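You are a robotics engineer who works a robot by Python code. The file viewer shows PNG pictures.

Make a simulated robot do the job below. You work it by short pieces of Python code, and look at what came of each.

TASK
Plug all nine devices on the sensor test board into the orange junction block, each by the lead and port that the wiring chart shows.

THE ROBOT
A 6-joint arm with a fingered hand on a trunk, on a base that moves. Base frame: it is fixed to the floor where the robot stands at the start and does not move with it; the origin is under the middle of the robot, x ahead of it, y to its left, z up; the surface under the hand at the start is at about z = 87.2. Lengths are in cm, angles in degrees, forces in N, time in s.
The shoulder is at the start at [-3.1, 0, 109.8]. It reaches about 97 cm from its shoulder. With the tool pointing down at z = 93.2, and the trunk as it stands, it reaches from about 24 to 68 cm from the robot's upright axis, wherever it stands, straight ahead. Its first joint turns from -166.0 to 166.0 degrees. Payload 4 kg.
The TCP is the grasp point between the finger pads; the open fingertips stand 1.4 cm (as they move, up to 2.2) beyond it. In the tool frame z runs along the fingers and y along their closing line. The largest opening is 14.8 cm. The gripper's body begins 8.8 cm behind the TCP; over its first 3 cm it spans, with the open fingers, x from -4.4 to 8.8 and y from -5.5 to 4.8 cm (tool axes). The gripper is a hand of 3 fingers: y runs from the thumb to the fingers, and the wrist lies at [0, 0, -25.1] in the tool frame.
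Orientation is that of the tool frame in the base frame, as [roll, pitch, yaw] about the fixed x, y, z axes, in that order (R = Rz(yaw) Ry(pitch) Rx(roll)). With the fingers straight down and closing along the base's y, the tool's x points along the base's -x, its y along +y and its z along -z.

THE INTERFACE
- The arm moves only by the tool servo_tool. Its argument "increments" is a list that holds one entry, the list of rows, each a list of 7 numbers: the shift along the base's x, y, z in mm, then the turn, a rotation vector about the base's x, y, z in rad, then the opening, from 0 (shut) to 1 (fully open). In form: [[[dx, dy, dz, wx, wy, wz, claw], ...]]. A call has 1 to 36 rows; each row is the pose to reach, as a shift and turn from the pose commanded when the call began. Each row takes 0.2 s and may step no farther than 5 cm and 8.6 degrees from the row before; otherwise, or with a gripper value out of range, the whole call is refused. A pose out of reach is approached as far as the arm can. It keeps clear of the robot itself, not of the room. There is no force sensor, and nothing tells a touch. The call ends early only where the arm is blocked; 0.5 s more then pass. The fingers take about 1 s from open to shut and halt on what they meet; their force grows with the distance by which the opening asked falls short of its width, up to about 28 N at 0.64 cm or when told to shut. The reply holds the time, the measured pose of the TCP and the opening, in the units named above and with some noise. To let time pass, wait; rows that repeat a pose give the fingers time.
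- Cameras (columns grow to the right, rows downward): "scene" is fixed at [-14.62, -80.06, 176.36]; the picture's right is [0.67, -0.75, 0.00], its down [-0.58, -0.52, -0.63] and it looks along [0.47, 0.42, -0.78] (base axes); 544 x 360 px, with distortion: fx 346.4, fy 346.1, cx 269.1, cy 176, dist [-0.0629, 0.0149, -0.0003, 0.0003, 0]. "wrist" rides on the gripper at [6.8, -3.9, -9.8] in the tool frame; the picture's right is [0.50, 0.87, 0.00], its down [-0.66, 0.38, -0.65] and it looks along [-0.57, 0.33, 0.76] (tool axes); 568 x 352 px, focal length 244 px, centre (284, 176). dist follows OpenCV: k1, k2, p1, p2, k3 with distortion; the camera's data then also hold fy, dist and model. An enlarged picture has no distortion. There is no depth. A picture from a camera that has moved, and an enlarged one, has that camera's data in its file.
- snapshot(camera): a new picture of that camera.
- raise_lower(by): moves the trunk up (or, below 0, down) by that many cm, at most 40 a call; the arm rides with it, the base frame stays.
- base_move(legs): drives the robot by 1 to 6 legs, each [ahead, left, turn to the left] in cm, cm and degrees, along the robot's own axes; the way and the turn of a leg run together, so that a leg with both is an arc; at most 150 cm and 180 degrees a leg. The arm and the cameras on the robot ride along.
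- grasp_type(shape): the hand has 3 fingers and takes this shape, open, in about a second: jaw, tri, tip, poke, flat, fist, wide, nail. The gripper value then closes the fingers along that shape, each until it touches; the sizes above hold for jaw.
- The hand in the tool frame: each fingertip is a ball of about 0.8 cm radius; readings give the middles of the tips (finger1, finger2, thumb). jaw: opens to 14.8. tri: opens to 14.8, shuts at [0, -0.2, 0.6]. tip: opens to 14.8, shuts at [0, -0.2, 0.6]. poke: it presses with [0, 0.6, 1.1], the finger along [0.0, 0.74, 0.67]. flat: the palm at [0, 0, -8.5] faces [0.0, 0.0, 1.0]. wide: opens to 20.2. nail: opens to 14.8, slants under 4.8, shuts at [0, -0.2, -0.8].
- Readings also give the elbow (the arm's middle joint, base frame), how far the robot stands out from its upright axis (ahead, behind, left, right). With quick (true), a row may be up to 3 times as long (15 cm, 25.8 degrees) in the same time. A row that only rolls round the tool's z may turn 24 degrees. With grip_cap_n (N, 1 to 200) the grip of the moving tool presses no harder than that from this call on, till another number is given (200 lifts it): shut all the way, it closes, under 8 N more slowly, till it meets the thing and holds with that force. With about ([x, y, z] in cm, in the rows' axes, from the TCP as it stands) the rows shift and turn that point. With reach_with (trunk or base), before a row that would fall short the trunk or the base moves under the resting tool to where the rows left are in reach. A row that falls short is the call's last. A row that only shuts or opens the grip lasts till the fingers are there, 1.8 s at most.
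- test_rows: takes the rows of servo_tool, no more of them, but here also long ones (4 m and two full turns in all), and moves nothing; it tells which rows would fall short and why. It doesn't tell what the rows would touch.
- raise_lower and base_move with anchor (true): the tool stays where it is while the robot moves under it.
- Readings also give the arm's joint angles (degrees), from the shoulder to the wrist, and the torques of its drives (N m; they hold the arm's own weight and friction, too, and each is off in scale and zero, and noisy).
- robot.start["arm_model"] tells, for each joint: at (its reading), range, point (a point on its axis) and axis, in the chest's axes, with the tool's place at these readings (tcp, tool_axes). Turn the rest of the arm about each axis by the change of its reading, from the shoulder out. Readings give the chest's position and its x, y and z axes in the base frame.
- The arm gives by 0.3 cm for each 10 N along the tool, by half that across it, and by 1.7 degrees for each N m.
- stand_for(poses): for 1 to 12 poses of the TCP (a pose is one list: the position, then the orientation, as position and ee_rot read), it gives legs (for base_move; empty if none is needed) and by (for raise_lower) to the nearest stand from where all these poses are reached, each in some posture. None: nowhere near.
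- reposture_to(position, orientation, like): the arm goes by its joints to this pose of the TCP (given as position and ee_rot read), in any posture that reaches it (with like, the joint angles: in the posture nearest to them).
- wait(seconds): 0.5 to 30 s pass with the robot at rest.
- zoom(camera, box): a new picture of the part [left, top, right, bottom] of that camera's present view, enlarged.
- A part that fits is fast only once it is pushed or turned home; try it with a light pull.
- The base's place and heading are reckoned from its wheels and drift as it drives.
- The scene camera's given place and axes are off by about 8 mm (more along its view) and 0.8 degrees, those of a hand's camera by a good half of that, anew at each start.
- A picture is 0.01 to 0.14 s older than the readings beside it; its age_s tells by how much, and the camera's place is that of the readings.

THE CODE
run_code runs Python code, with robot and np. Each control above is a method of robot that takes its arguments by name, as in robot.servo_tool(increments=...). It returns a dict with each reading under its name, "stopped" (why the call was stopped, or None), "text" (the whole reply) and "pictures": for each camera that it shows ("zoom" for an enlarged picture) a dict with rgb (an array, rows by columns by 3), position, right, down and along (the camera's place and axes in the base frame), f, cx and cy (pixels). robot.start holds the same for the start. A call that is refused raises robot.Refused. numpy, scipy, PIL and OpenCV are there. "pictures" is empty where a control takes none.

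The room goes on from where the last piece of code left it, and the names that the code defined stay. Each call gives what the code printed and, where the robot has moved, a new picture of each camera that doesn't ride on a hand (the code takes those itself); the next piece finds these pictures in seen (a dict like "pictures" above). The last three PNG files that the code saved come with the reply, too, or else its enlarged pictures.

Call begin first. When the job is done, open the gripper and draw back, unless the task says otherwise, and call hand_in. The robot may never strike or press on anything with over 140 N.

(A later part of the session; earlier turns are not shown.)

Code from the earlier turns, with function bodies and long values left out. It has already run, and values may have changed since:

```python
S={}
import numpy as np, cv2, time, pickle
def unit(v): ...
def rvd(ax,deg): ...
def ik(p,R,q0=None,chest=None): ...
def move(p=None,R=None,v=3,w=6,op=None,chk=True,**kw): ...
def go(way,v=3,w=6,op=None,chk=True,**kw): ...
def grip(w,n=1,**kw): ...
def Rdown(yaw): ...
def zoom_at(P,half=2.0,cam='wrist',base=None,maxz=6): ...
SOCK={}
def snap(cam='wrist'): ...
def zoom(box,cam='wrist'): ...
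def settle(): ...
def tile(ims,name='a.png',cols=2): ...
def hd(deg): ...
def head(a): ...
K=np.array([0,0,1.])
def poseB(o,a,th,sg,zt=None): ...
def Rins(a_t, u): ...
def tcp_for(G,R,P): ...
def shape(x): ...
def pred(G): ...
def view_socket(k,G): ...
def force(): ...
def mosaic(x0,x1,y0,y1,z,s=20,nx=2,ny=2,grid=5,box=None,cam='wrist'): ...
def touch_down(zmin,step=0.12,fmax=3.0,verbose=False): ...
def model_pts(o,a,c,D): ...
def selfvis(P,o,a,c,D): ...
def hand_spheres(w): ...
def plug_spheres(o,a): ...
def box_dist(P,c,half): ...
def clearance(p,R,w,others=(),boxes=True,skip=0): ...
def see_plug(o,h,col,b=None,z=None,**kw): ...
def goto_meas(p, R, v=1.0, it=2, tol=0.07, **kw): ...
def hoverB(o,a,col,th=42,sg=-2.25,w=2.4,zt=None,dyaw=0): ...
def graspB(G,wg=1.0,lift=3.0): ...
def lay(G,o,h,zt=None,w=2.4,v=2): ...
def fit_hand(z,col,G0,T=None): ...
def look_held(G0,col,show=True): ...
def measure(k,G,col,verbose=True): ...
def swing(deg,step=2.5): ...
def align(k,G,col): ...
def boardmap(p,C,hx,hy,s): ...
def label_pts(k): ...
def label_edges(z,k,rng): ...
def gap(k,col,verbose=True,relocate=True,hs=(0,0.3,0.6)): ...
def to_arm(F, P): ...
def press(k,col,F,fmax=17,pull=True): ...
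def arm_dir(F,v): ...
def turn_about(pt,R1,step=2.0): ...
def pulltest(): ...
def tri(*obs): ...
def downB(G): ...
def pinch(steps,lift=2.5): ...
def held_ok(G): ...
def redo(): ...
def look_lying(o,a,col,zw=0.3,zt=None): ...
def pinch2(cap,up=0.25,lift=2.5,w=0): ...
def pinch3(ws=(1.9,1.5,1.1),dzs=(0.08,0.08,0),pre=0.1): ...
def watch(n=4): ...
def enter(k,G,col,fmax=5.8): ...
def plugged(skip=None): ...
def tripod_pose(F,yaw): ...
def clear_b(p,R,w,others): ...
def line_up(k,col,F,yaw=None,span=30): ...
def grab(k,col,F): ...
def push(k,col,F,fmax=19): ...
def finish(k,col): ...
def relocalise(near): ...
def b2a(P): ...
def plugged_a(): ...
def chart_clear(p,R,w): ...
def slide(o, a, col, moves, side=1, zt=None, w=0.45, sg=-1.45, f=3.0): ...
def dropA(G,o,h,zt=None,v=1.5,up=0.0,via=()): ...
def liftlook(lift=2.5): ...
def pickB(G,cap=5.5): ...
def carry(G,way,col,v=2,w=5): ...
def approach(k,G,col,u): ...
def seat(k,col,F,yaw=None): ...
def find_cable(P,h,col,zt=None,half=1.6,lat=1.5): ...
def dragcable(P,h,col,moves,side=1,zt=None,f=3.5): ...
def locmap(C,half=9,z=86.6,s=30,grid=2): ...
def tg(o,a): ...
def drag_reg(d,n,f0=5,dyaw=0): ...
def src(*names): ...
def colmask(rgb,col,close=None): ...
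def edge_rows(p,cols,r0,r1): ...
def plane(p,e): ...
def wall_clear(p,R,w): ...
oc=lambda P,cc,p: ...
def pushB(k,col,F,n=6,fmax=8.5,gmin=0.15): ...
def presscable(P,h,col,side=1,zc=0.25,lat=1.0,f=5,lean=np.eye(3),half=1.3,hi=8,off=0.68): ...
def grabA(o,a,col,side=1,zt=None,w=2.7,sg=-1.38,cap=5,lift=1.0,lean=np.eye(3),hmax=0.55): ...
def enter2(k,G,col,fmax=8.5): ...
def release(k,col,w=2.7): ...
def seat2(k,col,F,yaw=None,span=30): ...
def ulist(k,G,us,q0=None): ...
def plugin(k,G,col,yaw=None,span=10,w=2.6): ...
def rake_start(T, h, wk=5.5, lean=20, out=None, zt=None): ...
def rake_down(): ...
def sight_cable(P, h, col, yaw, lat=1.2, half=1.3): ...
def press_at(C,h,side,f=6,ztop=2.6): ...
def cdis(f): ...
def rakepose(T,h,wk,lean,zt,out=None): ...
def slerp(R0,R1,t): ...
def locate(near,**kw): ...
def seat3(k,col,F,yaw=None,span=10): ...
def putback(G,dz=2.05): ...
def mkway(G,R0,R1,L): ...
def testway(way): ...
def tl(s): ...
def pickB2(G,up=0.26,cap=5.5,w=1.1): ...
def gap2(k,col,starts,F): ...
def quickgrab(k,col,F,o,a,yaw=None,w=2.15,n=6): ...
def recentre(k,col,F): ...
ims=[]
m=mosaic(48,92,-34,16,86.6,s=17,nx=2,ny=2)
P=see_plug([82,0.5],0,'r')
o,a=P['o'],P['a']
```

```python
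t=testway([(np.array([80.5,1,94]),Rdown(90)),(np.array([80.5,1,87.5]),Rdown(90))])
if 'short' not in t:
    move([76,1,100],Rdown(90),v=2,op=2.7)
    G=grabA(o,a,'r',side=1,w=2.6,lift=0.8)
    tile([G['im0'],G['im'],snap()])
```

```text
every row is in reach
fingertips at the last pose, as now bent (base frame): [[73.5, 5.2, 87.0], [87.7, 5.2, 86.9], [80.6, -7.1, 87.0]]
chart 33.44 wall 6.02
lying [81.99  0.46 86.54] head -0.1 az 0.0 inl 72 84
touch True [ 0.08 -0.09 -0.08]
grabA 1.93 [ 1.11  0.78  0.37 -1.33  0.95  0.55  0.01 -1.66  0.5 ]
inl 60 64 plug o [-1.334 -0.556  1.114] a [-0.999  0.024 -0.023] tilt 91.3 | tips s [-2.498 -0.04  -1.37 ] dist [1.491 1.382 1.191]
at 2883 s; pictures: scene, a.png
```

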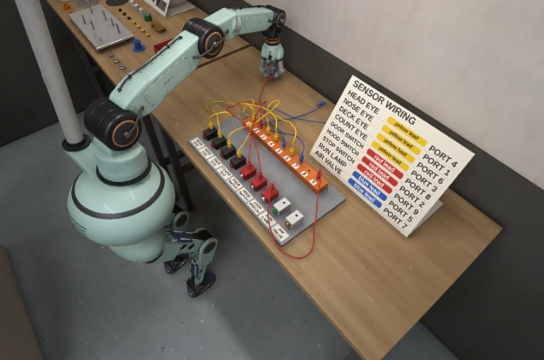

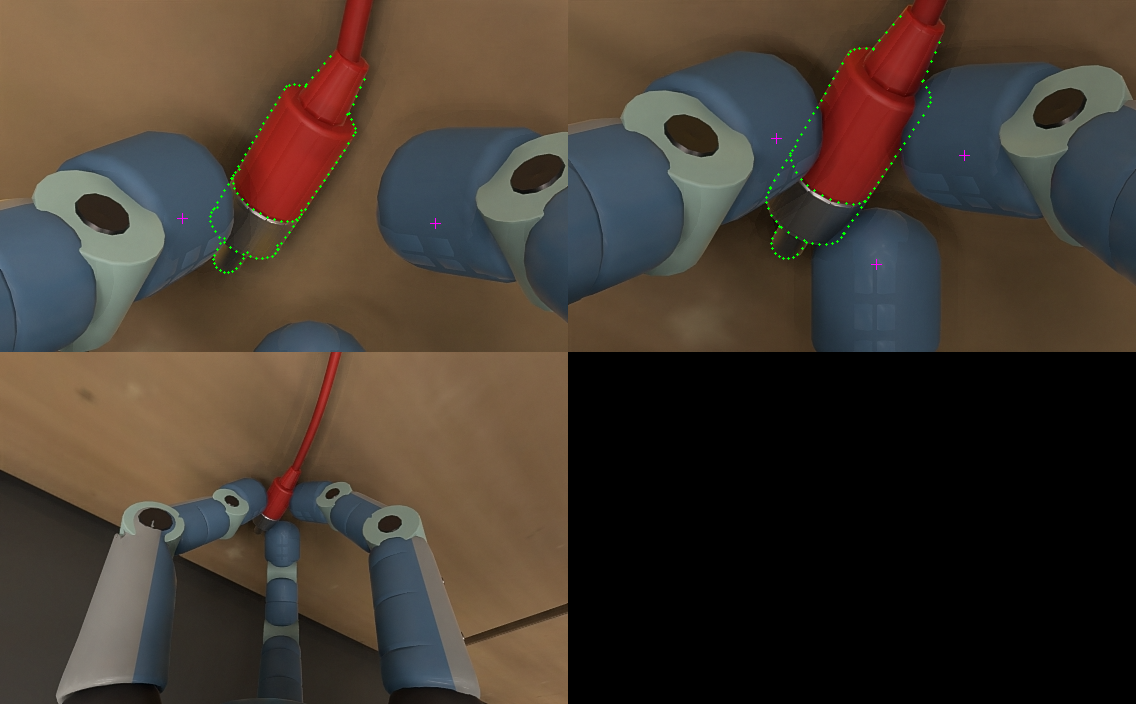

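```python
o=dropA(G,[80,-5],-48,v=1.0)
move(S['cp']+[-5,0,6],None,v=2,op=8); settle()
P=see_plug(o[:2],-48,'r'); o,a=P['o'],P['a']
tile([P['im'],zoom([185,45,330,150],'scene')])
p,R=poseB(o,a,39,-2.15); print(wall_clear(p,R,2.4)); testway([(p+[0,0,10],R),(p,R)])
```

```text
plug [80.37 -3.21 86.67] head -5.2 inl 80 108
11.05
would fall short: row 2 (row 2: joint 4 at its end (1 is at the shoulder); short by 6.3 cm and 1.0 degrees; the last pose is in reach with the trunk moved by -5.0 cm; with reach_with the robot looks for a place from which the rows are in reach)
fingertips at the last pose, as now bent (base frame): [[77.0, -7.0, 85.7], [77.7, 1.3, 85.7], [81.9, -3.2, 91.3]]
at 2891 s; pictures: scene, a.png
```

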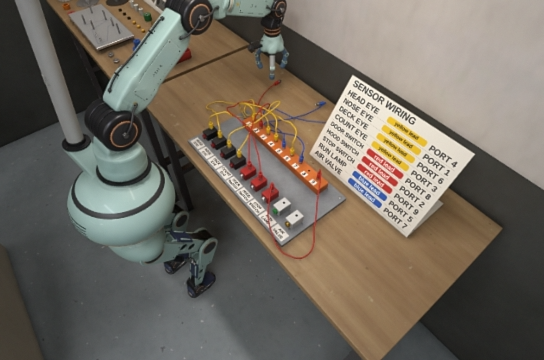

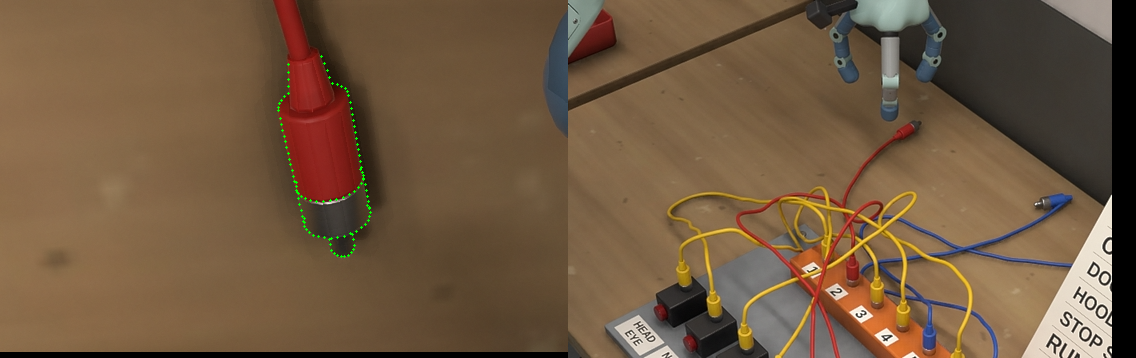

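```python
for dy in(-8,-12,-16):
    p,R=poseB(o,rvd(K,dy)@a,39,-2.15); q,e=ik(p,R,[-10,50,0,70,-100,40,-40]); print(dy,np.round(q),round(e,2))
    testway([(p+[0,0,10],R),(p+[0,0,5],R),(p,R)])
print(S['r']['joint angles'],S['r']['trunk travel left (down, up)'])
```

```text
-8 [  -3.   38.    0.  106. -151.   25.  -17.] 0.0
every row is in reach
fingertips at the last pose, as now bent (base frame): [[76.5, -6.4, 85.7], [78.4, 1.6, 85.7], [81.8, -3.4, 91.3]]
-12 [  -5.   39.    0.  105. -141.   27.  -23.] 0.0
every row is in reach
fingertips at the last pose, as now bent (base frame): [[76.2, -6.1, 85.7], [78.7, 1.8, 85.7], [81.8, -3.5, 91.3]]
-16 [  -6.   39.    0.  103. -131.   28.  -29.] 0.0
every row is in reach
fingertips at the last pose, as now bent (base frame): [[76.0, -5.8, 85.7], [79.0, 1.9, 85.7], [81.8, -3.6, 91.3]]
[1.9, 41.6, 0.0, 61.8, 0.3, 67.9, -45.4] [-25.0, 6.7]
at 2891 s; pictures: scene
```

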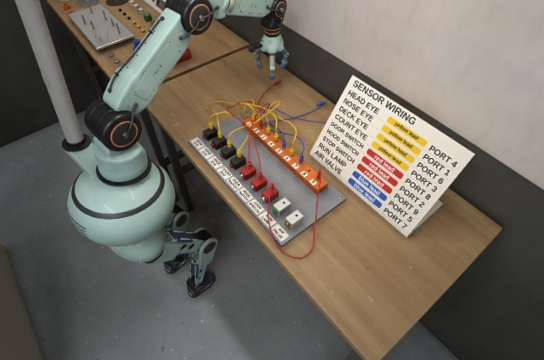

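```python
p1,R1_=poseB(o,hd(-70),39,-2.15); p,R=poseB(o,rvd(K,-10)@a,39,-2.15)
go([(p1+[-2,0,12],R1_),(p+[0,0,10],R)],v=2,w=5,op=3)
G=hoverB(o,a,'r',th=39,sg=-2.15,dyaw=-10,w=2.6)
G=pickB2(G,up=0.14)
tile([G['im0'],G['im'],G['b']])
```

```text
lying [80.29 -3.57 86.68] head 18.5 az -0.0 inl 14 15
Traceback (most recent call last):
  File "code335", line 3, in <module>
    G=hoverB(o,a,'r',th=39,sg=-2.15,dyaw=-10,w=2.6)
  File "code74", line 6, in look_lying
    tile([G['im'],G['b']]); raise RuntimeError('poor fit of the lying plug')
                            ^^^^^^^^^^^^^^^^^^^^^^^^^^^^^^^^^^^^^^^^^^^^^^^^
RuntimeError: poor fit of the lying plug
at 2899 s; pictures: scene, a.png
```

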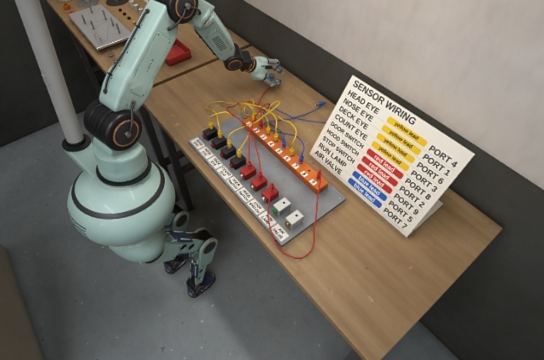

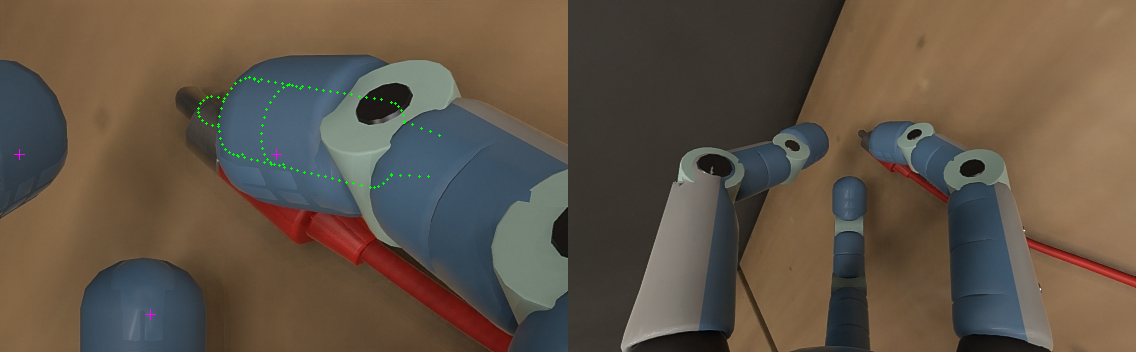

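```python
move(S['cp']+[0,0,1.0],None,op=7); settle()
P=see_plug([80.3,-3.0],8,'r'); o,a=P['o'],P['a']
tile([P['im'],snap(),zoom([215,45,330,130],'scene')])
```

```text
plug [80.53 -3.31 86.66] head -5.7 inl 77 110
at 2900 s; pictures: scene, a.png
```

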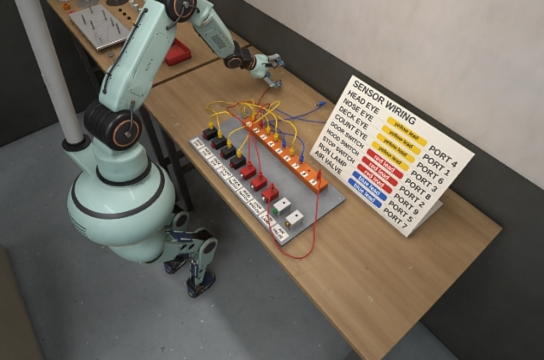

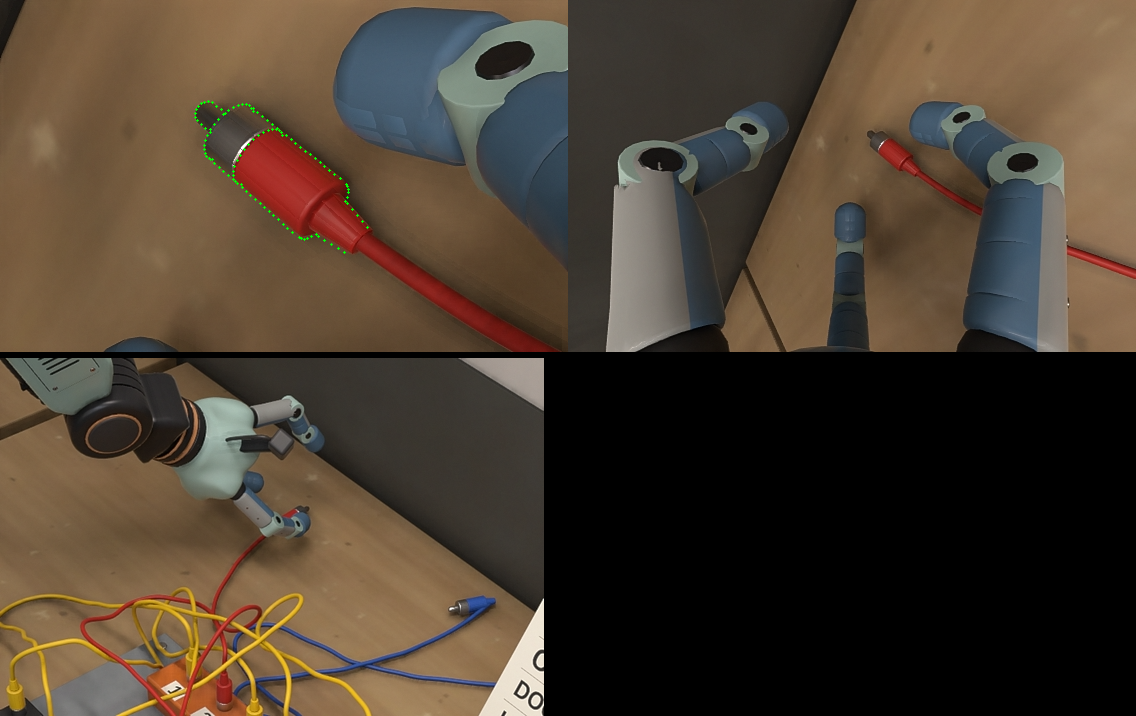

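```python
grip(2.9,2); S['pk']['dyaw']=-9
G={'wo':o,'wa':a}
G=pickB2(G,up=0.14)
tile([G['im0'],G['im'],G['b']])
```

```text
lying [80.93 -3.08 86.72] head -5.7 az 0.0 inl 91 98
touch True rel [ 0.01 -0.08 -0.25] dz 0.22 [ 1.2 -0.3  2.8]
pinch    1.16 [ 1.34  0.63  0.67 -1.35  0.72  0.73 -0.09 -1.3   0.59]
   up 1.04 [ 1.18  0.73  0.6  -1.18  0.77  0.67  0.   -1.31  0.61]
inl 50 52 spread 0.02 plug o [-0.233 -0.563  2.408] a [-0.105 -0.676  0.73 ] tilt 43.1 | tips s [-2.341 -2.069 -0.831] dist [1.206 1.189 1.776]
   held: s -2.21 off 0.24 colour 1.00
at 2915 s; pictures: scene, a.png
```

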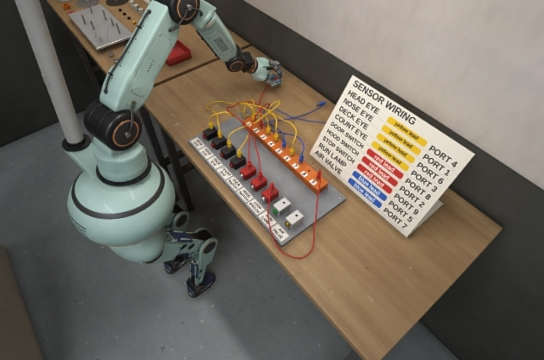

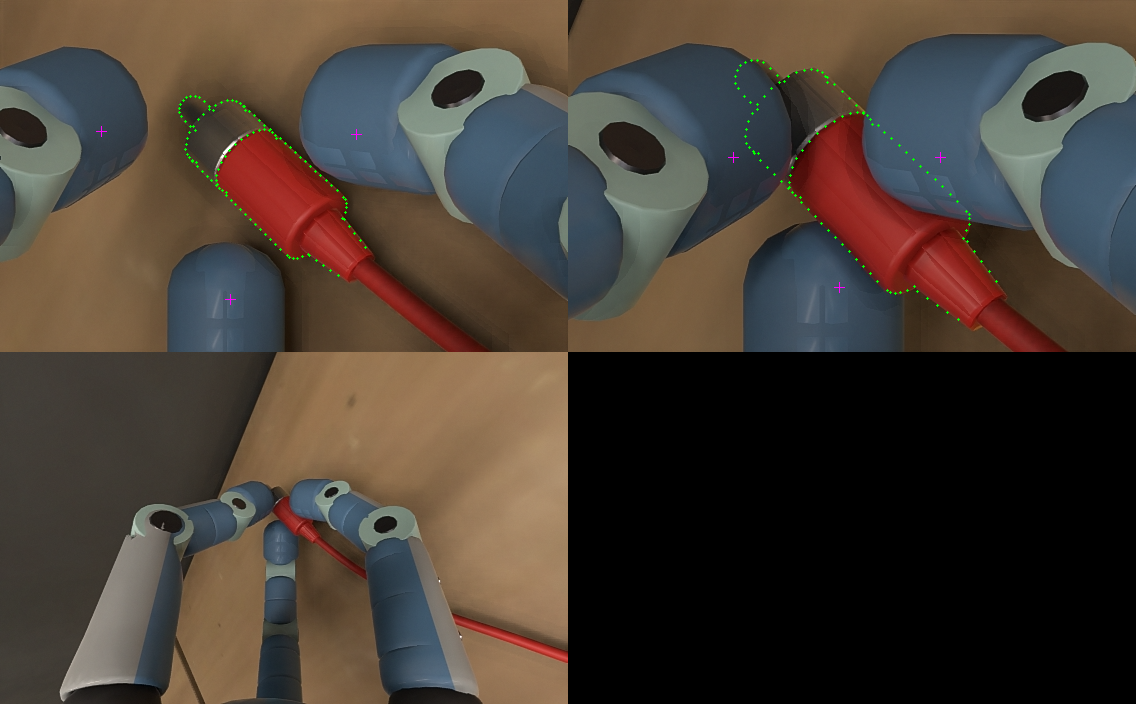

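```python
def Rup(a_t,u,phi): return rvd(hd(u+90),phi-90)@Rins(a_t,u)
def mk2(G,L): return [(tcp_for(G,Rup(G['a'],u_,ph),P_),Rup(G['a'],u_,ph)) for P_,u_,ph in L]
u=-145; D=b2a(SOCK['P8'])
way=mk2(G,[((74,-7,96),-50,20),((62,-16,106),-95,45),((50,-32,104),-130,72),(D+[0,0,8],u,90)])
for p_,R_ in way: print(chart_clear(p_,R_,1.1),end=' ')
t=testway(way+mk2(G,[(D+[0,0,0.3],u,90)]))
ims=[]
if 'short' not in t:
    for wp in way:
        G=carry(G,[wp],'r',v=2.5,w=6); ims.append(zoom([205,45,365,205],'scene'))
    tile(ims+[G['im'],G['b']])
```

```text
27.77 17.24 8.12 10.54 every row is in reach
fingertips at the last pose, as now bent (base frame): [[45.5, -42.2, 92.7], [47.1, -44.1, 92.4], [45.0, -44.0, 91.2]]
  tilt 44 49 51   held: s -2.22 off 0.36 colour 1.00
  tilt 44 49 51   held: s -2.22 off 0.35 colour 1.00
  tilt 44 48 53   held: s -2.24 off 0.39 colour 1.00
  tilt 45 47 53   held: s -2.24 off 0.43 colour 1.00
at 2925 s; pictures: scene, a.png
```

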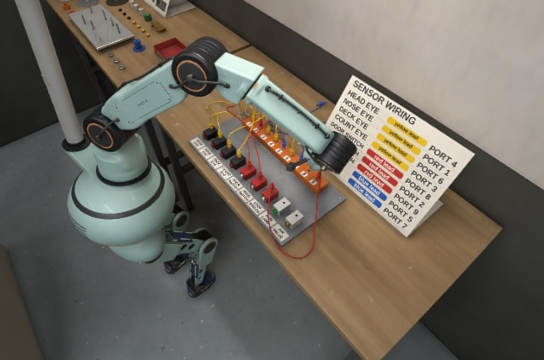

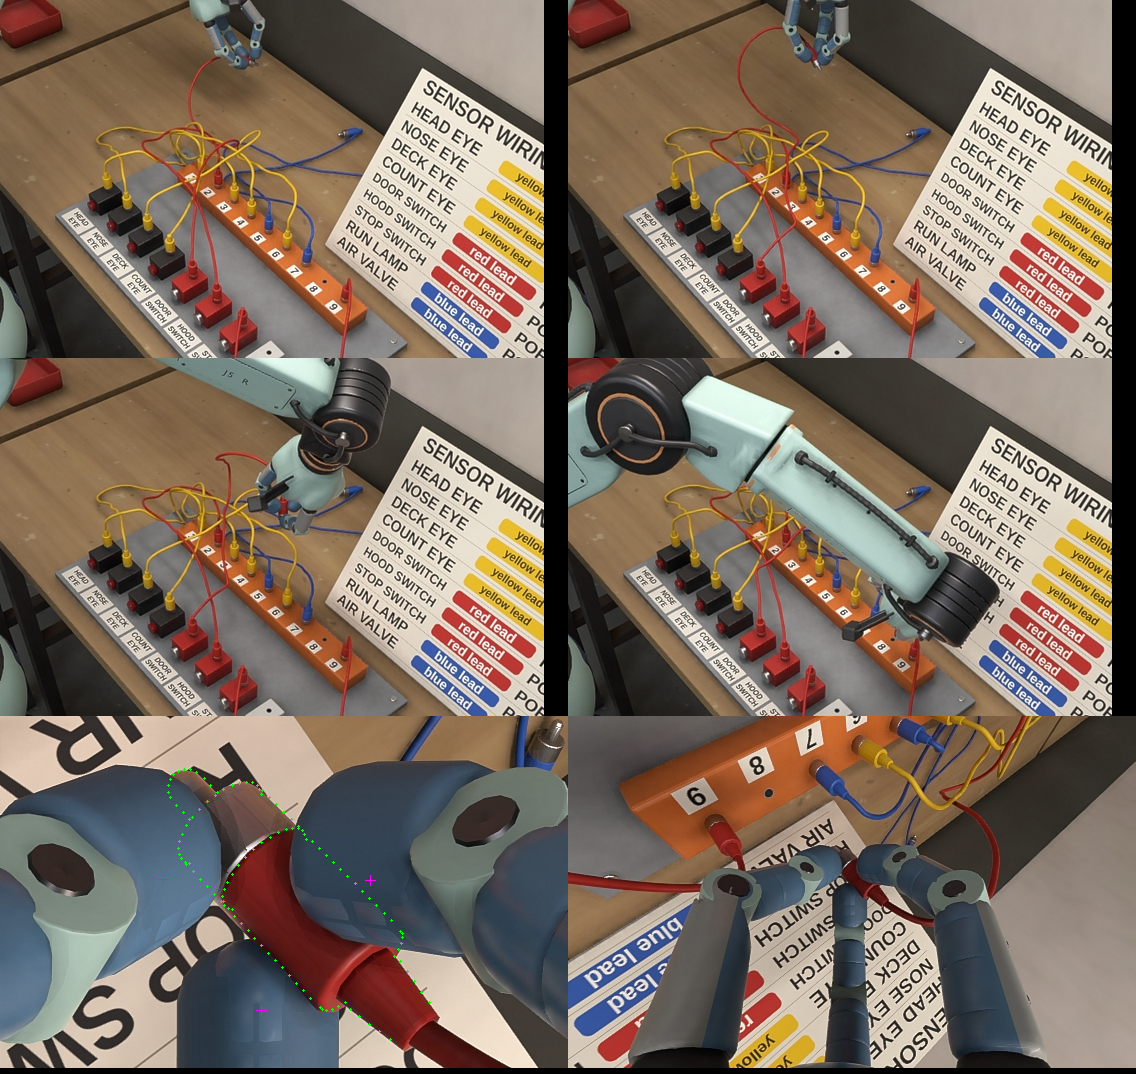

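```python
G=approach('P8',G,'r',u)
F=enter2('P8',G,'r',fmax=11)
print(F['ok'],F['gap'],F['a'],force())
```

```text
rings ['P8'] labels ['P8', 'P7', 'P9'] 84 rot [-0.   -0.04  0.08] shift [-0.08  0.13  0.07] res 0.1
inl 51 54 spread 0.03 plug o [-0.144 -0.573  2.475] a [-0.06  -0.71   0.702] tilt 45.4 | tips s [-2.32  -2.106 -0.795] dist [1.258 1.269 1.846]
  seat [0.114 0.078 2.976] tip [0.11  0.071 2.226] axis [-0.005 -0.01  -1.   ]
rings ['P8'] labels ['P8', 'P7', 'P9'] 68 rot [-0.02 -0.05  0.  ] shift [-0.08  0.08 -0.04] res 0.1
inl 50 54 spread 0.02 plug o [-0.153 -0.577  2.484] a [-0.064 -0.705  0.706] tilt 45.1 | tips s [-2.337 -2.114 -0.817] dist [1.254 1.266 1.845]
  seat [ 0.034 -0.036  1.916] tip [ 0.043 -0.036  1.166] axis [ 0.013  0.    -1.   ]
rings [] labels ['P8', 'P7', 'P9'] 55 rot [0.02 0.09 0.01] shift [-0.08  0.06  0.01] res 0.1
inl 51 54 spread 0.01 plug o [-0.146 -0.586  2.476] a [-0.061 -0.708  0.703] tilt 45.3 | tips s [-2.332 -2.117 -0.808] dist [1.254 1.265 1.837]
  seat [-0.039  0.056  1.496] tip [-0.033  0.056  0.746] axis [ 0.008 -0.    -1.   ]
   held: s -2.22 off 0.41 colour 1.00
start [ 0.02 -0.01] 1.19
   [-0.08 -0.01] 0.84 [ 0.8 -0.5  0.9]
   [ 0.04 -0.01] 0.72 [ 0.8 -0.4  2.3]
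   [0.04 0.01] 0.69 [ 1.3 -0.4  2.7]
   [-0.07  0.19] 0.47 [ 1.2 -0.1  4.5]
   [-0.09 -0.16] 0.34 [ 0.6 -0.5  5.8]
rings [] labels ['P8', 'P7', 'P6'] 79 rot [-0.02  0.03 -0.  ] shift [-0.15  0.15  0.04] res 0.1
gap P8 [-0.06 -0.    0.59] axis [ 0.08  0.01 -1.  ] inl 44 49 [(0.59, 44), (0.6, 44), (0.58, 42), (0.9, 27)]
[ 0.3 -0.2  6.9] gap 0.55 [0.06 0.01] 44 tipz [2.67 2.54 1.09] s 2.05 w 1.13
[-0.2 -0.   8.2] gap 0.49 [ 0.01 -0.01] 44 tipz [2.62 2.46 1.05] s 2.05 w 1.12
[ 0.3 -0.5  8.9] gap 0.49 [0.06 0.01] 47 tipz [2.53 2.27 0.95] s 1.91 w 1.2
True 0.4869987350876812 [ 0.055  0.012 -0.998] [ 0.27  -0.496  8.884]
at 2936 s; pictures: scene, a.png
```

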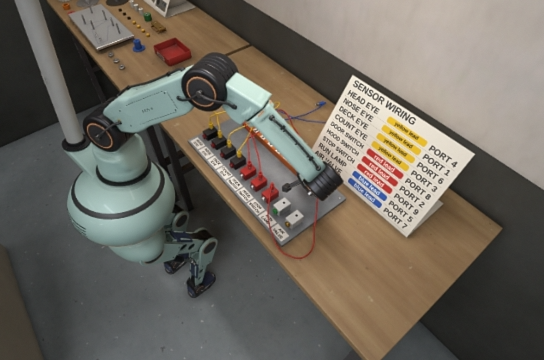

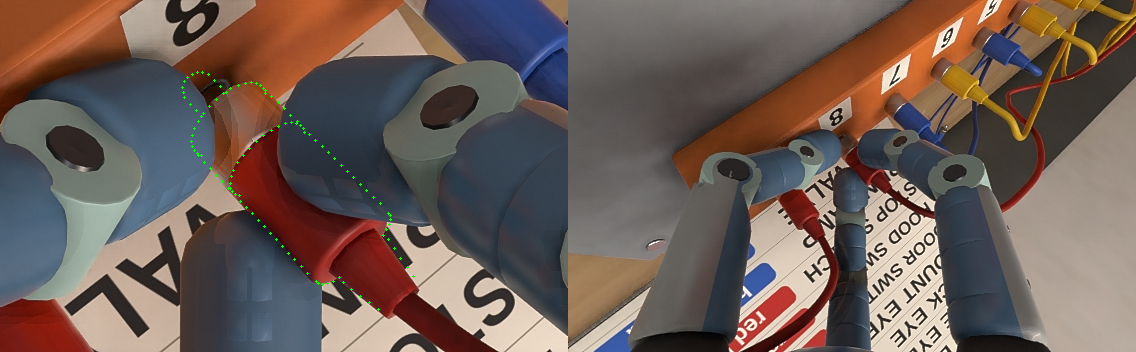

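```python
for y in(35,45,50,55): print(y,clear_b(SOCK['P8']+[0,0,3.1],Rdown(y),2.15,plugged('P8')),clear_b(SOCK['P8']+[0,0,2.6],Rdown(y),3.4,plugged('P8')),chart_clear(b2a(SOCK['P8'])+[0,0,2.6],Rdown(y),3.4))
F=quickgrab('P8','r',F,F['o'],unit(F['a']*0.5-0.5*K),yaw=48,n=7)
F=recentre('P8','r',F)
tile([F['im'],snap()])
```

```text
35 0.36 -0.15 5.02
45 0.76 0.39 4.86
50 0.96 0.62 4.85
55 0.73 0.35 4.87
grab     0.85 [ 1.    0.63  0.59 -1.01  0.57  0.68 -0.05 -1.22  0.46]
gap P8 [0.01 0.04 0.52] axis [-0.01 -0.07 -1.  ] inl 27 30 [(0.52, 27), (0.52, 27), (0.52, 26), (0.52, 26)]
   centre [0.05 0.23 2.5 ]
gap P8 [0.   0.01 0.63] axis [-0.   -0.02 -1.  ] inl 28 31 [(0.61, 27), (0.63, 28), (0.62, 28), (0.63, 27)]
   centre [0.04 0.09 2.58]
at 2943 s; pictures: scene, a.png
```

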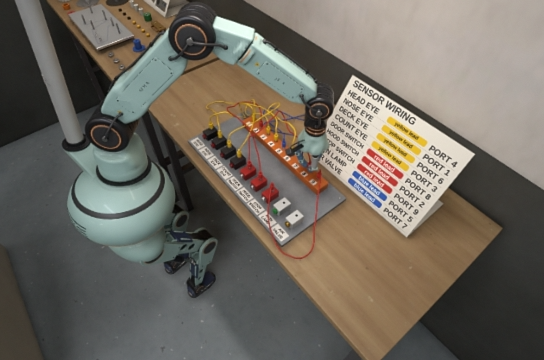

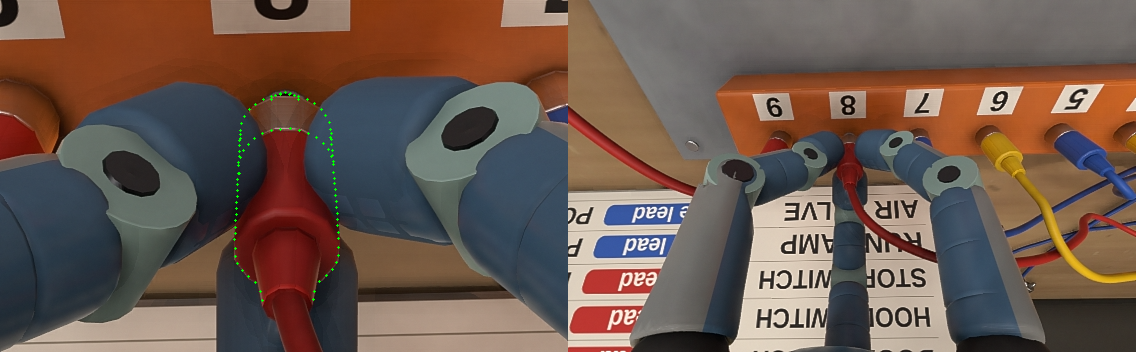

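```python
F['gap']=min(F['gap'],0.62); F=push('P8','r',F); tl('now'); F=finish('P8','r'); tile([F['im'],snap()])
```

```text
push [(0.07, 4.9), (0.2, 6.2), (0.24, 7.9), (0.28, 10.0), (0.36, 12.0), (0.63, 10.1), (0.74, 11.1), (0.77, 15.4), (0.9, 19.5)] [-2.5  2.4 19.5] [ 0.06  0.05 -0.9 ]
rings [] labels ['P8', 'P7', 'P9'] 84 rot [-0.01  0.15  0.08] shift [-0.04  0.23  0.04] res 0.2
gap P8 [ 0.   -0.   -0.02] axis [-0.01  0.02 -1.  ] inl 30 31 [(-0.0, 29), (-0.03, 29), (0.61, 12), (-0.03, 27), (-0.02, 30)]
now      0.94 [ 0.98  0.7   0.48 -0.99  0.65  0.6  -0.05 -1.22  0.46]
pull True [(0.02, 14.3), (0.21, 7.6), (0.22, 5.5), (0.24, 3.7), (0.26, 1.6), (0.28, -0.5), (0.3, -2.5), (0.31, -1.2), (0.29, -4.4)]
  back [-0.6  2.6  4.5] 0.15
rings [] labels ['P8', 'P7', 'P9'] 71 rot [0.03 0.12 0.05] shift [ 0.    0.25 -0.01] res 0.2
gap P8 [ 0.   -0.01 -0.14] axis [-0.05  0.05 -1.  ] inl 67 71 [(-0.13, 66), (-0.14, 67), (-0.13, 67), (-0.13, 67)]
DONE P8
at 2953 s; pictures: scene, a.png
```

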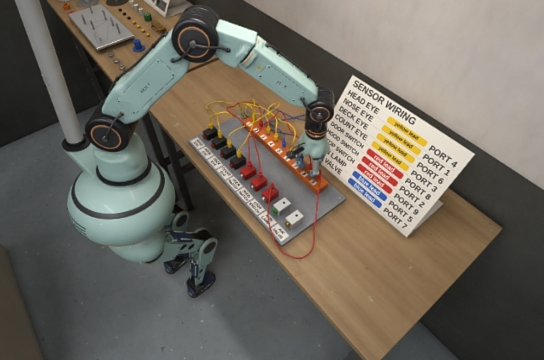

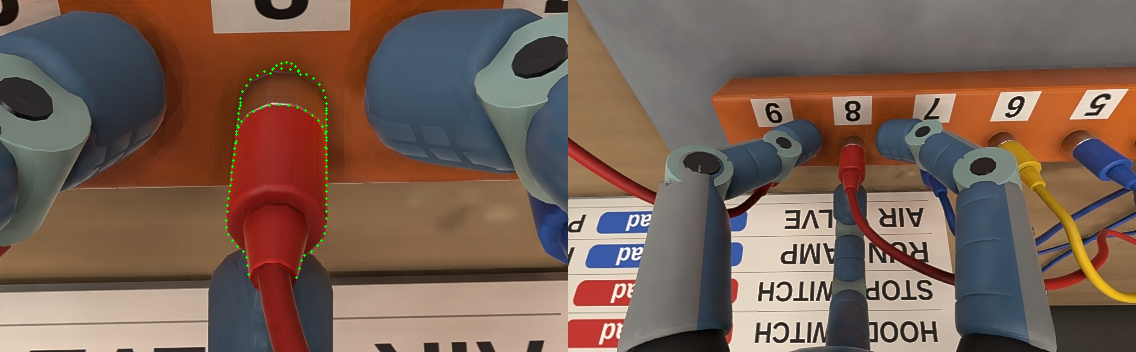

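```python
move(S['cp']+[0,0,6],None,v=1,op=3.6); move(S['cp']+[-1,0,10],None,v=1,op=5); settle(); b0=snap()
move([50,-20,122],rvd([0,1,0],0)@Rdown(70),op=14.8); settle()
m=mosaic(36,88,-50,6,87,s=18,nx=2,ny=2); m.save('b.png')
tile([b0,zoom([205,70,365,215],'scene')])
```

```text
at 2961 s; pictures: scene, b.png, a.png
```

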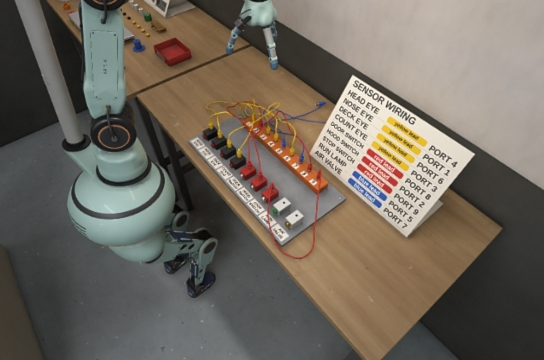

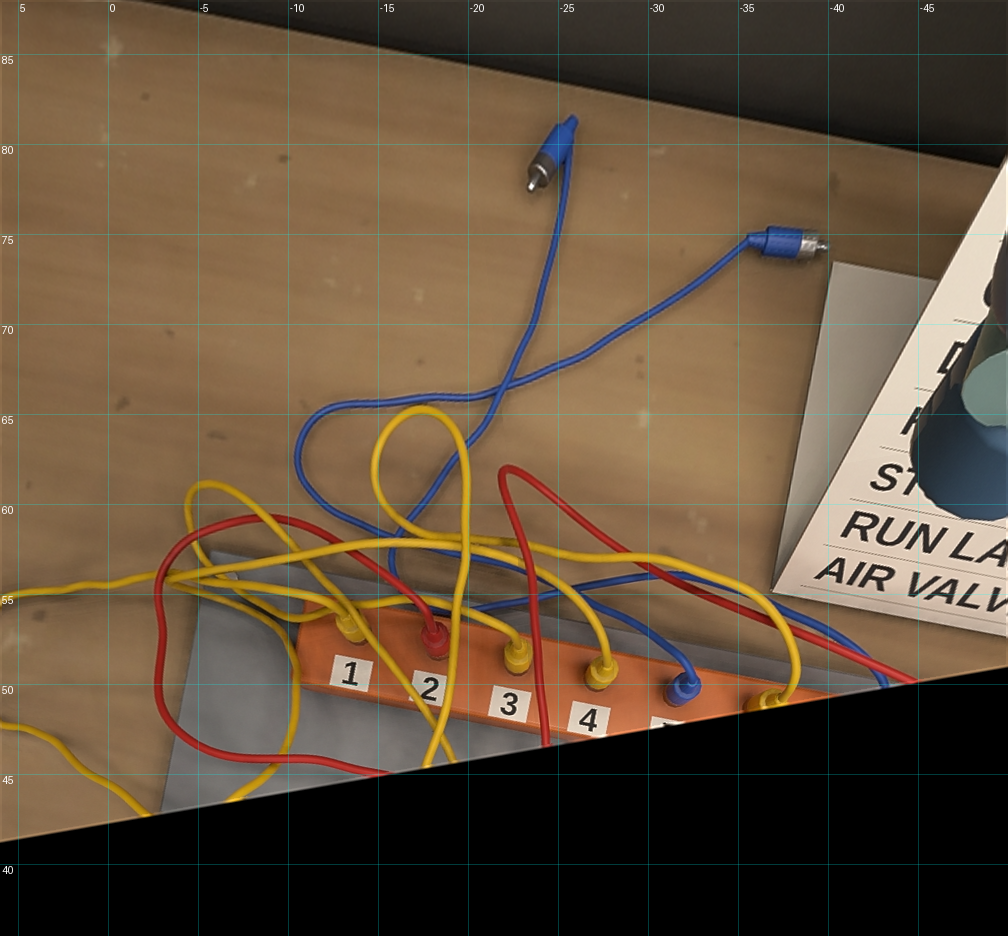

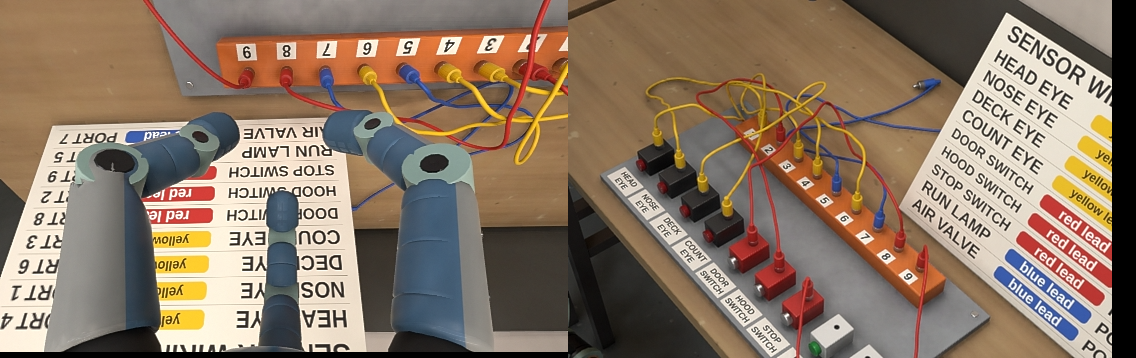

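```python
move([72,-19,102],rvd([0,1,0],-6)@Rdown(60),op=9); settle()
b=snap(); z=zoom_at([79.5,-24.5,86.7],4.5,base=b)
P=see_plug([78.4,-23.8],148,'b',b=b)
tile([b,z,P['im']])
for yw in(58,):
    p=np.array([79.8,-24,87.5]); print(wall_clear(p,Rdown(yw),2.6),chart_clear(p,Rdown(yw),2.6)); testway([(p+[0,0,6],Rdown(yw)),(p,Rdown(yw))])
```

```text
plug [ 78.48 -23.85  86.67] head 146.9 inl 109 124
2.16 10.48
would fall short: row 1, 2 (row 1: the arm is stretched; short by 2.3 cm and 1.0 degrees; the last pose is in reach with the trunk moved by 5.0 cm; with reach_with the robot looks for a place from which the rows are in reach)
fingertips at the last pose, as now bent (base frame): [[77.5, -19.3, 87.0], [85.1, -24.0, 87.0], [77.1, -28.3, 87.0]]
at 2964 s; pictures: scene, a.png
```

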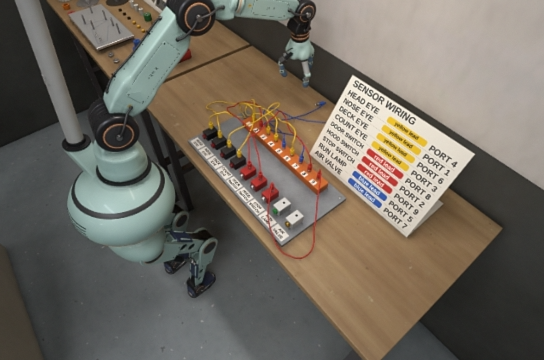

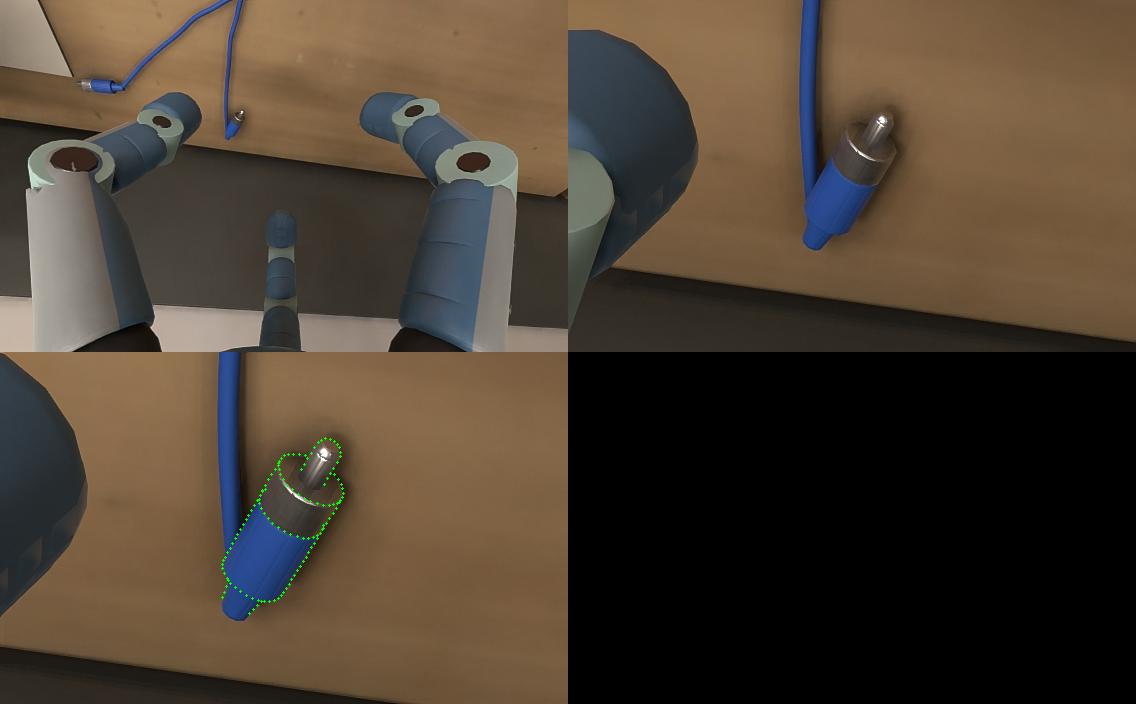

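```python
move([70,-20,104],Rdown(-30),v=2.5,op=5.5)
im=rake_start([72.6,-26.3],-85)
rake_down(); ims=[im]
for d in([-1.5,7],[-0.8,7]):
    drag_reg(d,8,f0=2.5); ims.append(zoom([235,60,345,140],'scene'))
tile(ims+[snap()])
```

```text
clear {} chart 5.81 wall 7.01
True [ 0.067  0.169 -0.038]
drag [ 71.44 -22.29  88.72] [ 0.6 -1.   2.9]
drag [ 70.74 -15.13  88.79] [ 0.4 -0.5  2.6]
at 2987 s; pictures: scene, a.png
```

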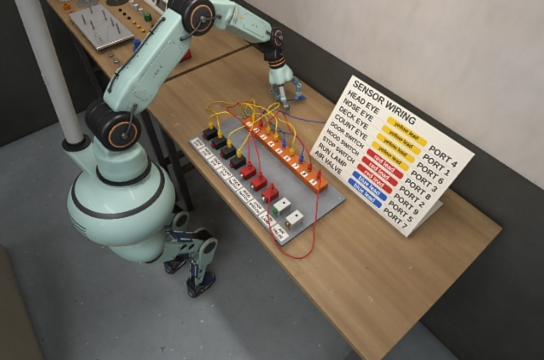

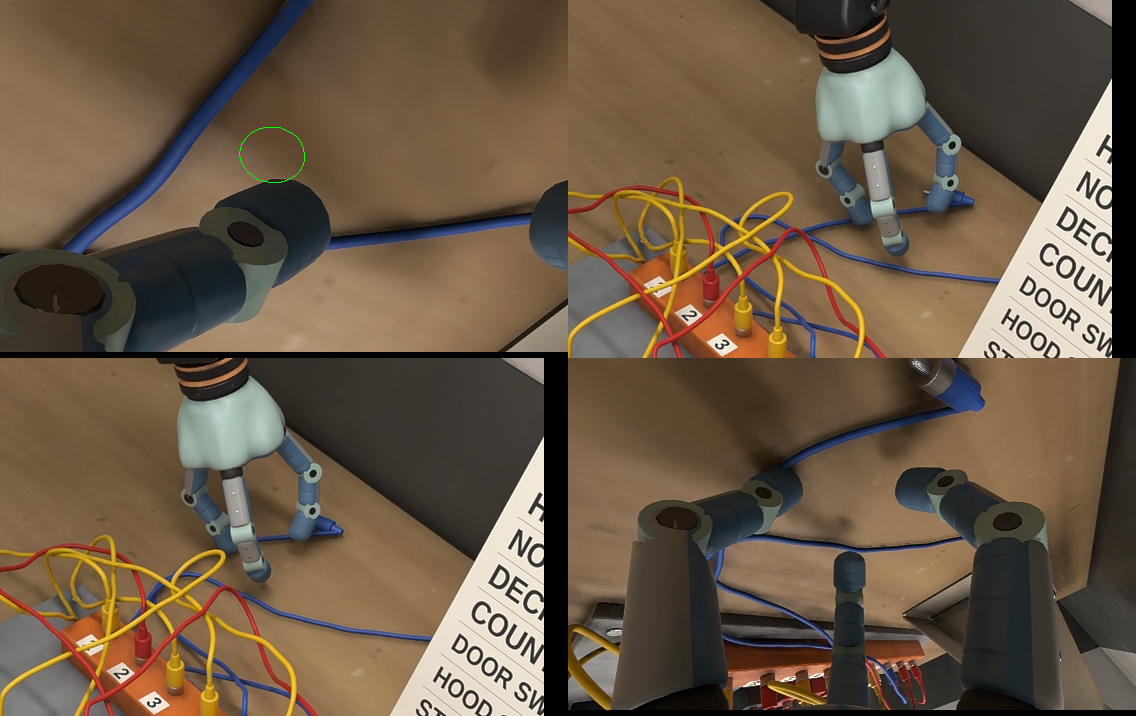

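```python
drag_reg([0,-1.5],3,f0=1.5)
move(S['cp']+[0,-0.3,2.5],None,v=0.6); move(S['cp']+[0,0,10],None,v=2)
move([66,-12,106],Rdown(50),op=14.8); settle()
m=mosaic(58,88,-42,2,86.6,s=20,nx=2,ny=1,grid=2); m.save('a.png')
```

```text
drag [ 70.49 -16.66  88.9 ] [-0.1 -0.3  2.9]
at 2997 s; pictures: scene, a.png
```

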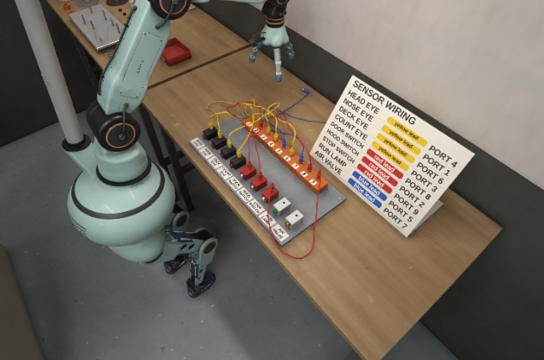

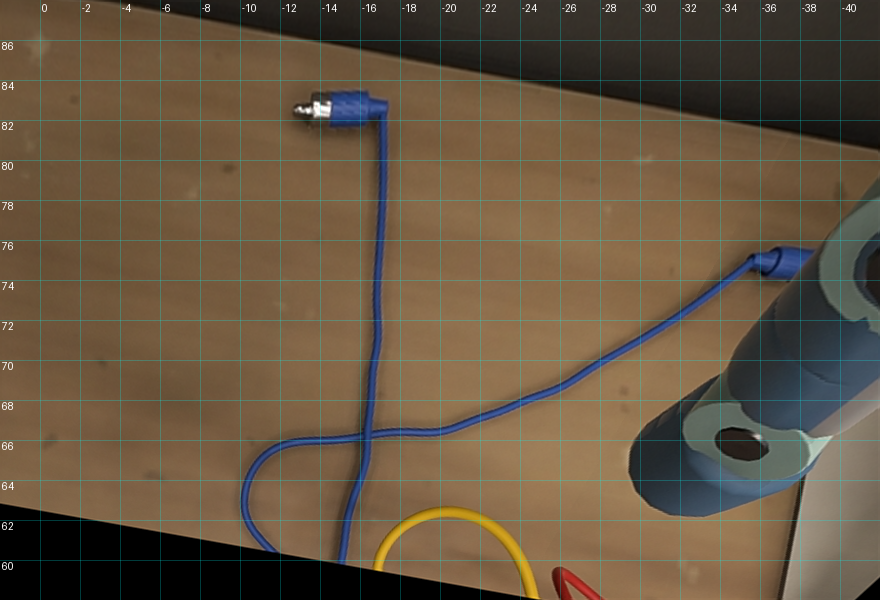

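```python
P=see_plug([82.5,-13.6],92,'b'); o,a=P['o'],P['a']
for ln in(0,4,8):
    L=rvd([0,1,0],-ln); R=L@Rdown(head(a)-90); p=o-1.38*a+0.5*hd(head(a)-90); p[2]=87.5
    print(ln,wall_clear(p,R,2.6)); testway([(p+[0,0,6],R),(p,R)])
src('ik')
```

```text
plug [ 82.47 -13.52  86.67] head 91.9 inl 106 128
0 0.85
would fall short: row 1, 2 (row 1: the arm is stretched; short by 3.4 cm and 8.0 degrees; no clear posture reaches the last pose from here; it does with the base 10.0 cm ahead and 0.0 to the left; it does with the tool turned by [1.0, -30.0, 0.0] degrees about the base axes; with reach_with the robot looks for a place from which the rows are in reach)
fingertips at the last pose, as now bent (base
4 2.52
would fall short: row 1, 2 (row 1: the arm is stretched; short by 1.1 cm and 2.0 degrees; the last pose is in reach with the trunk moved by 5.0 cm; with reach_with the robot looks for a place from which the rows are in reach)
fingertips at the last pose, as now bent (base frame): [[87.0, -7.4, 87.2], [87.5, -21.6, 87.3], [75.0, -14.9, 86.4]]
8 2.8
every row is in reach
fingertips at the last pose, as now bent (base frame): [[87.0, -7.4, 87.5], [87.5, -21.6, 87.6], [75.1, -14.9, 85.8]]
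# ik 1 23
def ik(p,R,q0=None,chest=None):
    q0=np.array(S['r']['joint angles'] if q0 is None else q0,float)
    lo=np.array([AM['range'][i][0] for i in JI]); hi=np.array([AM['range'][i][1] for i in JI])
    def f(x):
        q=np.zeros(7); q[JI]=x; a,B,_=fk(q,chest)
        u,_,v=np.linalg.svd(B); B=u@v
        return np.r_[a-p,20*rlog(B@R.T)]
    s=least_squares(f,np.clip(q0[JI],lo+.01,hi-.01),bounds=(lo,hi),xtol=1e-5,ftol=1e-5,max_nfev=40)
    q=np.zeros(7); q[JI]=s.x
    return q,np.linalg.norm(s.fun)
at 2997 s; pictures: scene, 6898_zoom.png
```

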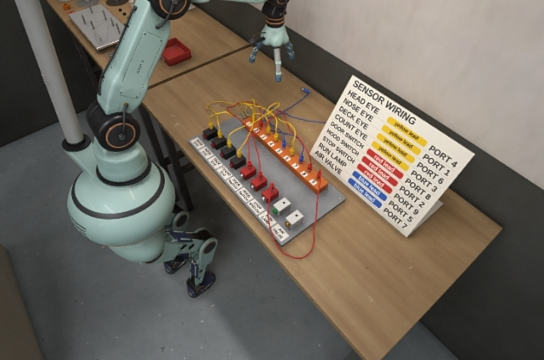

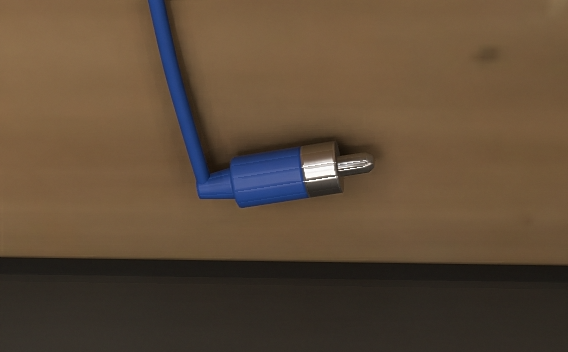

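```python
move([70,-18,102],Rdown(-30),v=2.5,op=5.5)
im=rake_start([74.5,-18.8],-85)
rake_down(); ims=[im]
for d in([-0.5,8],[-2,7],[-2.5,6]):
    drag_reg(d,8,f0=2.5); ims.append(zoom([225,50,345,140],'scene'))
robot.wait(seconds=2)
drag_reg([0.5,-2.5],4,f0=1.5)
move(S['cp']+[0,-0.3,2.5],None,v=0.6); move(S['cp']+[0,0,10],None,v=2)
move([64,-4,106],Rdown(50),op=14.8); settle()
m=mosaic(58,90,-30,14,86.6,s=14,nx=2,ny=1,grid=2); tile(ims[1:]+[m])
```

```text
clear {} chart 13.53 wall 6.39
True [0.017 0.169 0.142]
drag [ 74.35 -13.74  88.66] [ 0.7 -1.4  2.9]
drag [72.41 -6.8  88.74] [ 0.3 -0.6  2.4]
drag [69.9  -0.79 88.82] [ 0.6 -1.5  3.1]
drag [70.34 -3.01 89.03] [ 0.4 -0.3  2.8]
at 3038 s; pictures: scene, a.png
```

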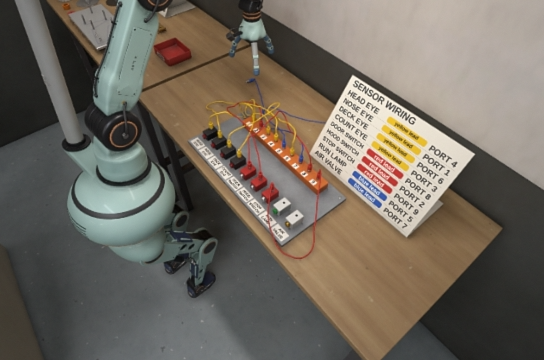

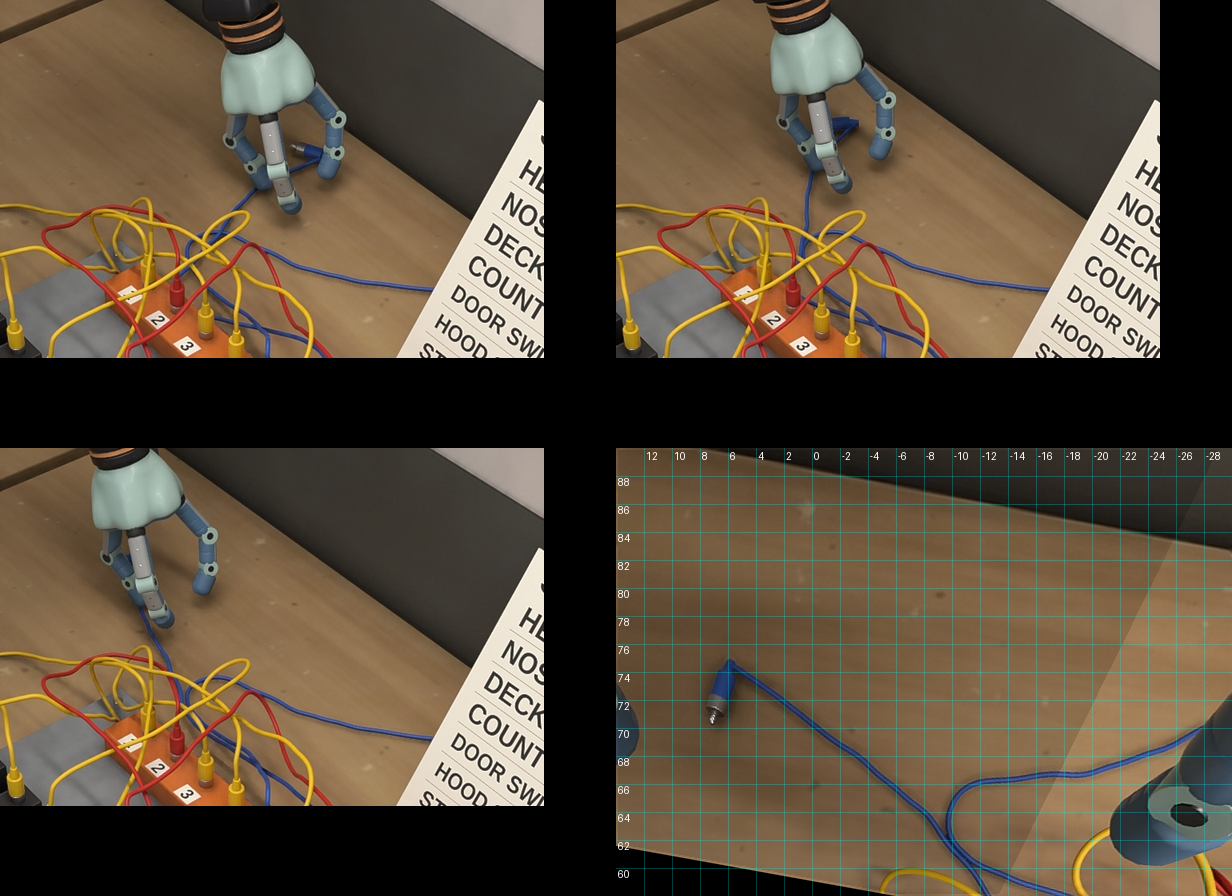

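```python
P=see_plug([71.2,7],161,'b'); o,a=P['o'],P['a']
G=grabA(o,a,'b',side=-1,w=2.6,lift=1.5)
tile([G['im0'],G['im'],snap()])
```

```text
plug [71.15  6.93 86.67] head 161.9 inl 101 116
chart 39.34 wall 14.74
lying [71.27  7.04 86.65] head 161.1 az -0.0 inl 91 106
touch True [ 0.15 -0.03 -0.04]
grabA 1.96 [ 1.41  0.9   0.5  -1.26  0.78  0.41 -0.03 -1.67  0.52]
inl 75 89 plug o [ 1.311 -0.461  0.894] a [ 0.996  0.082 -0.019] tilt 91.1 | tips s [ 0.199 -2.391 -1.429] dist [1.417 1.531 1.166]
at 3052 s; pictures: scene, a.png
```

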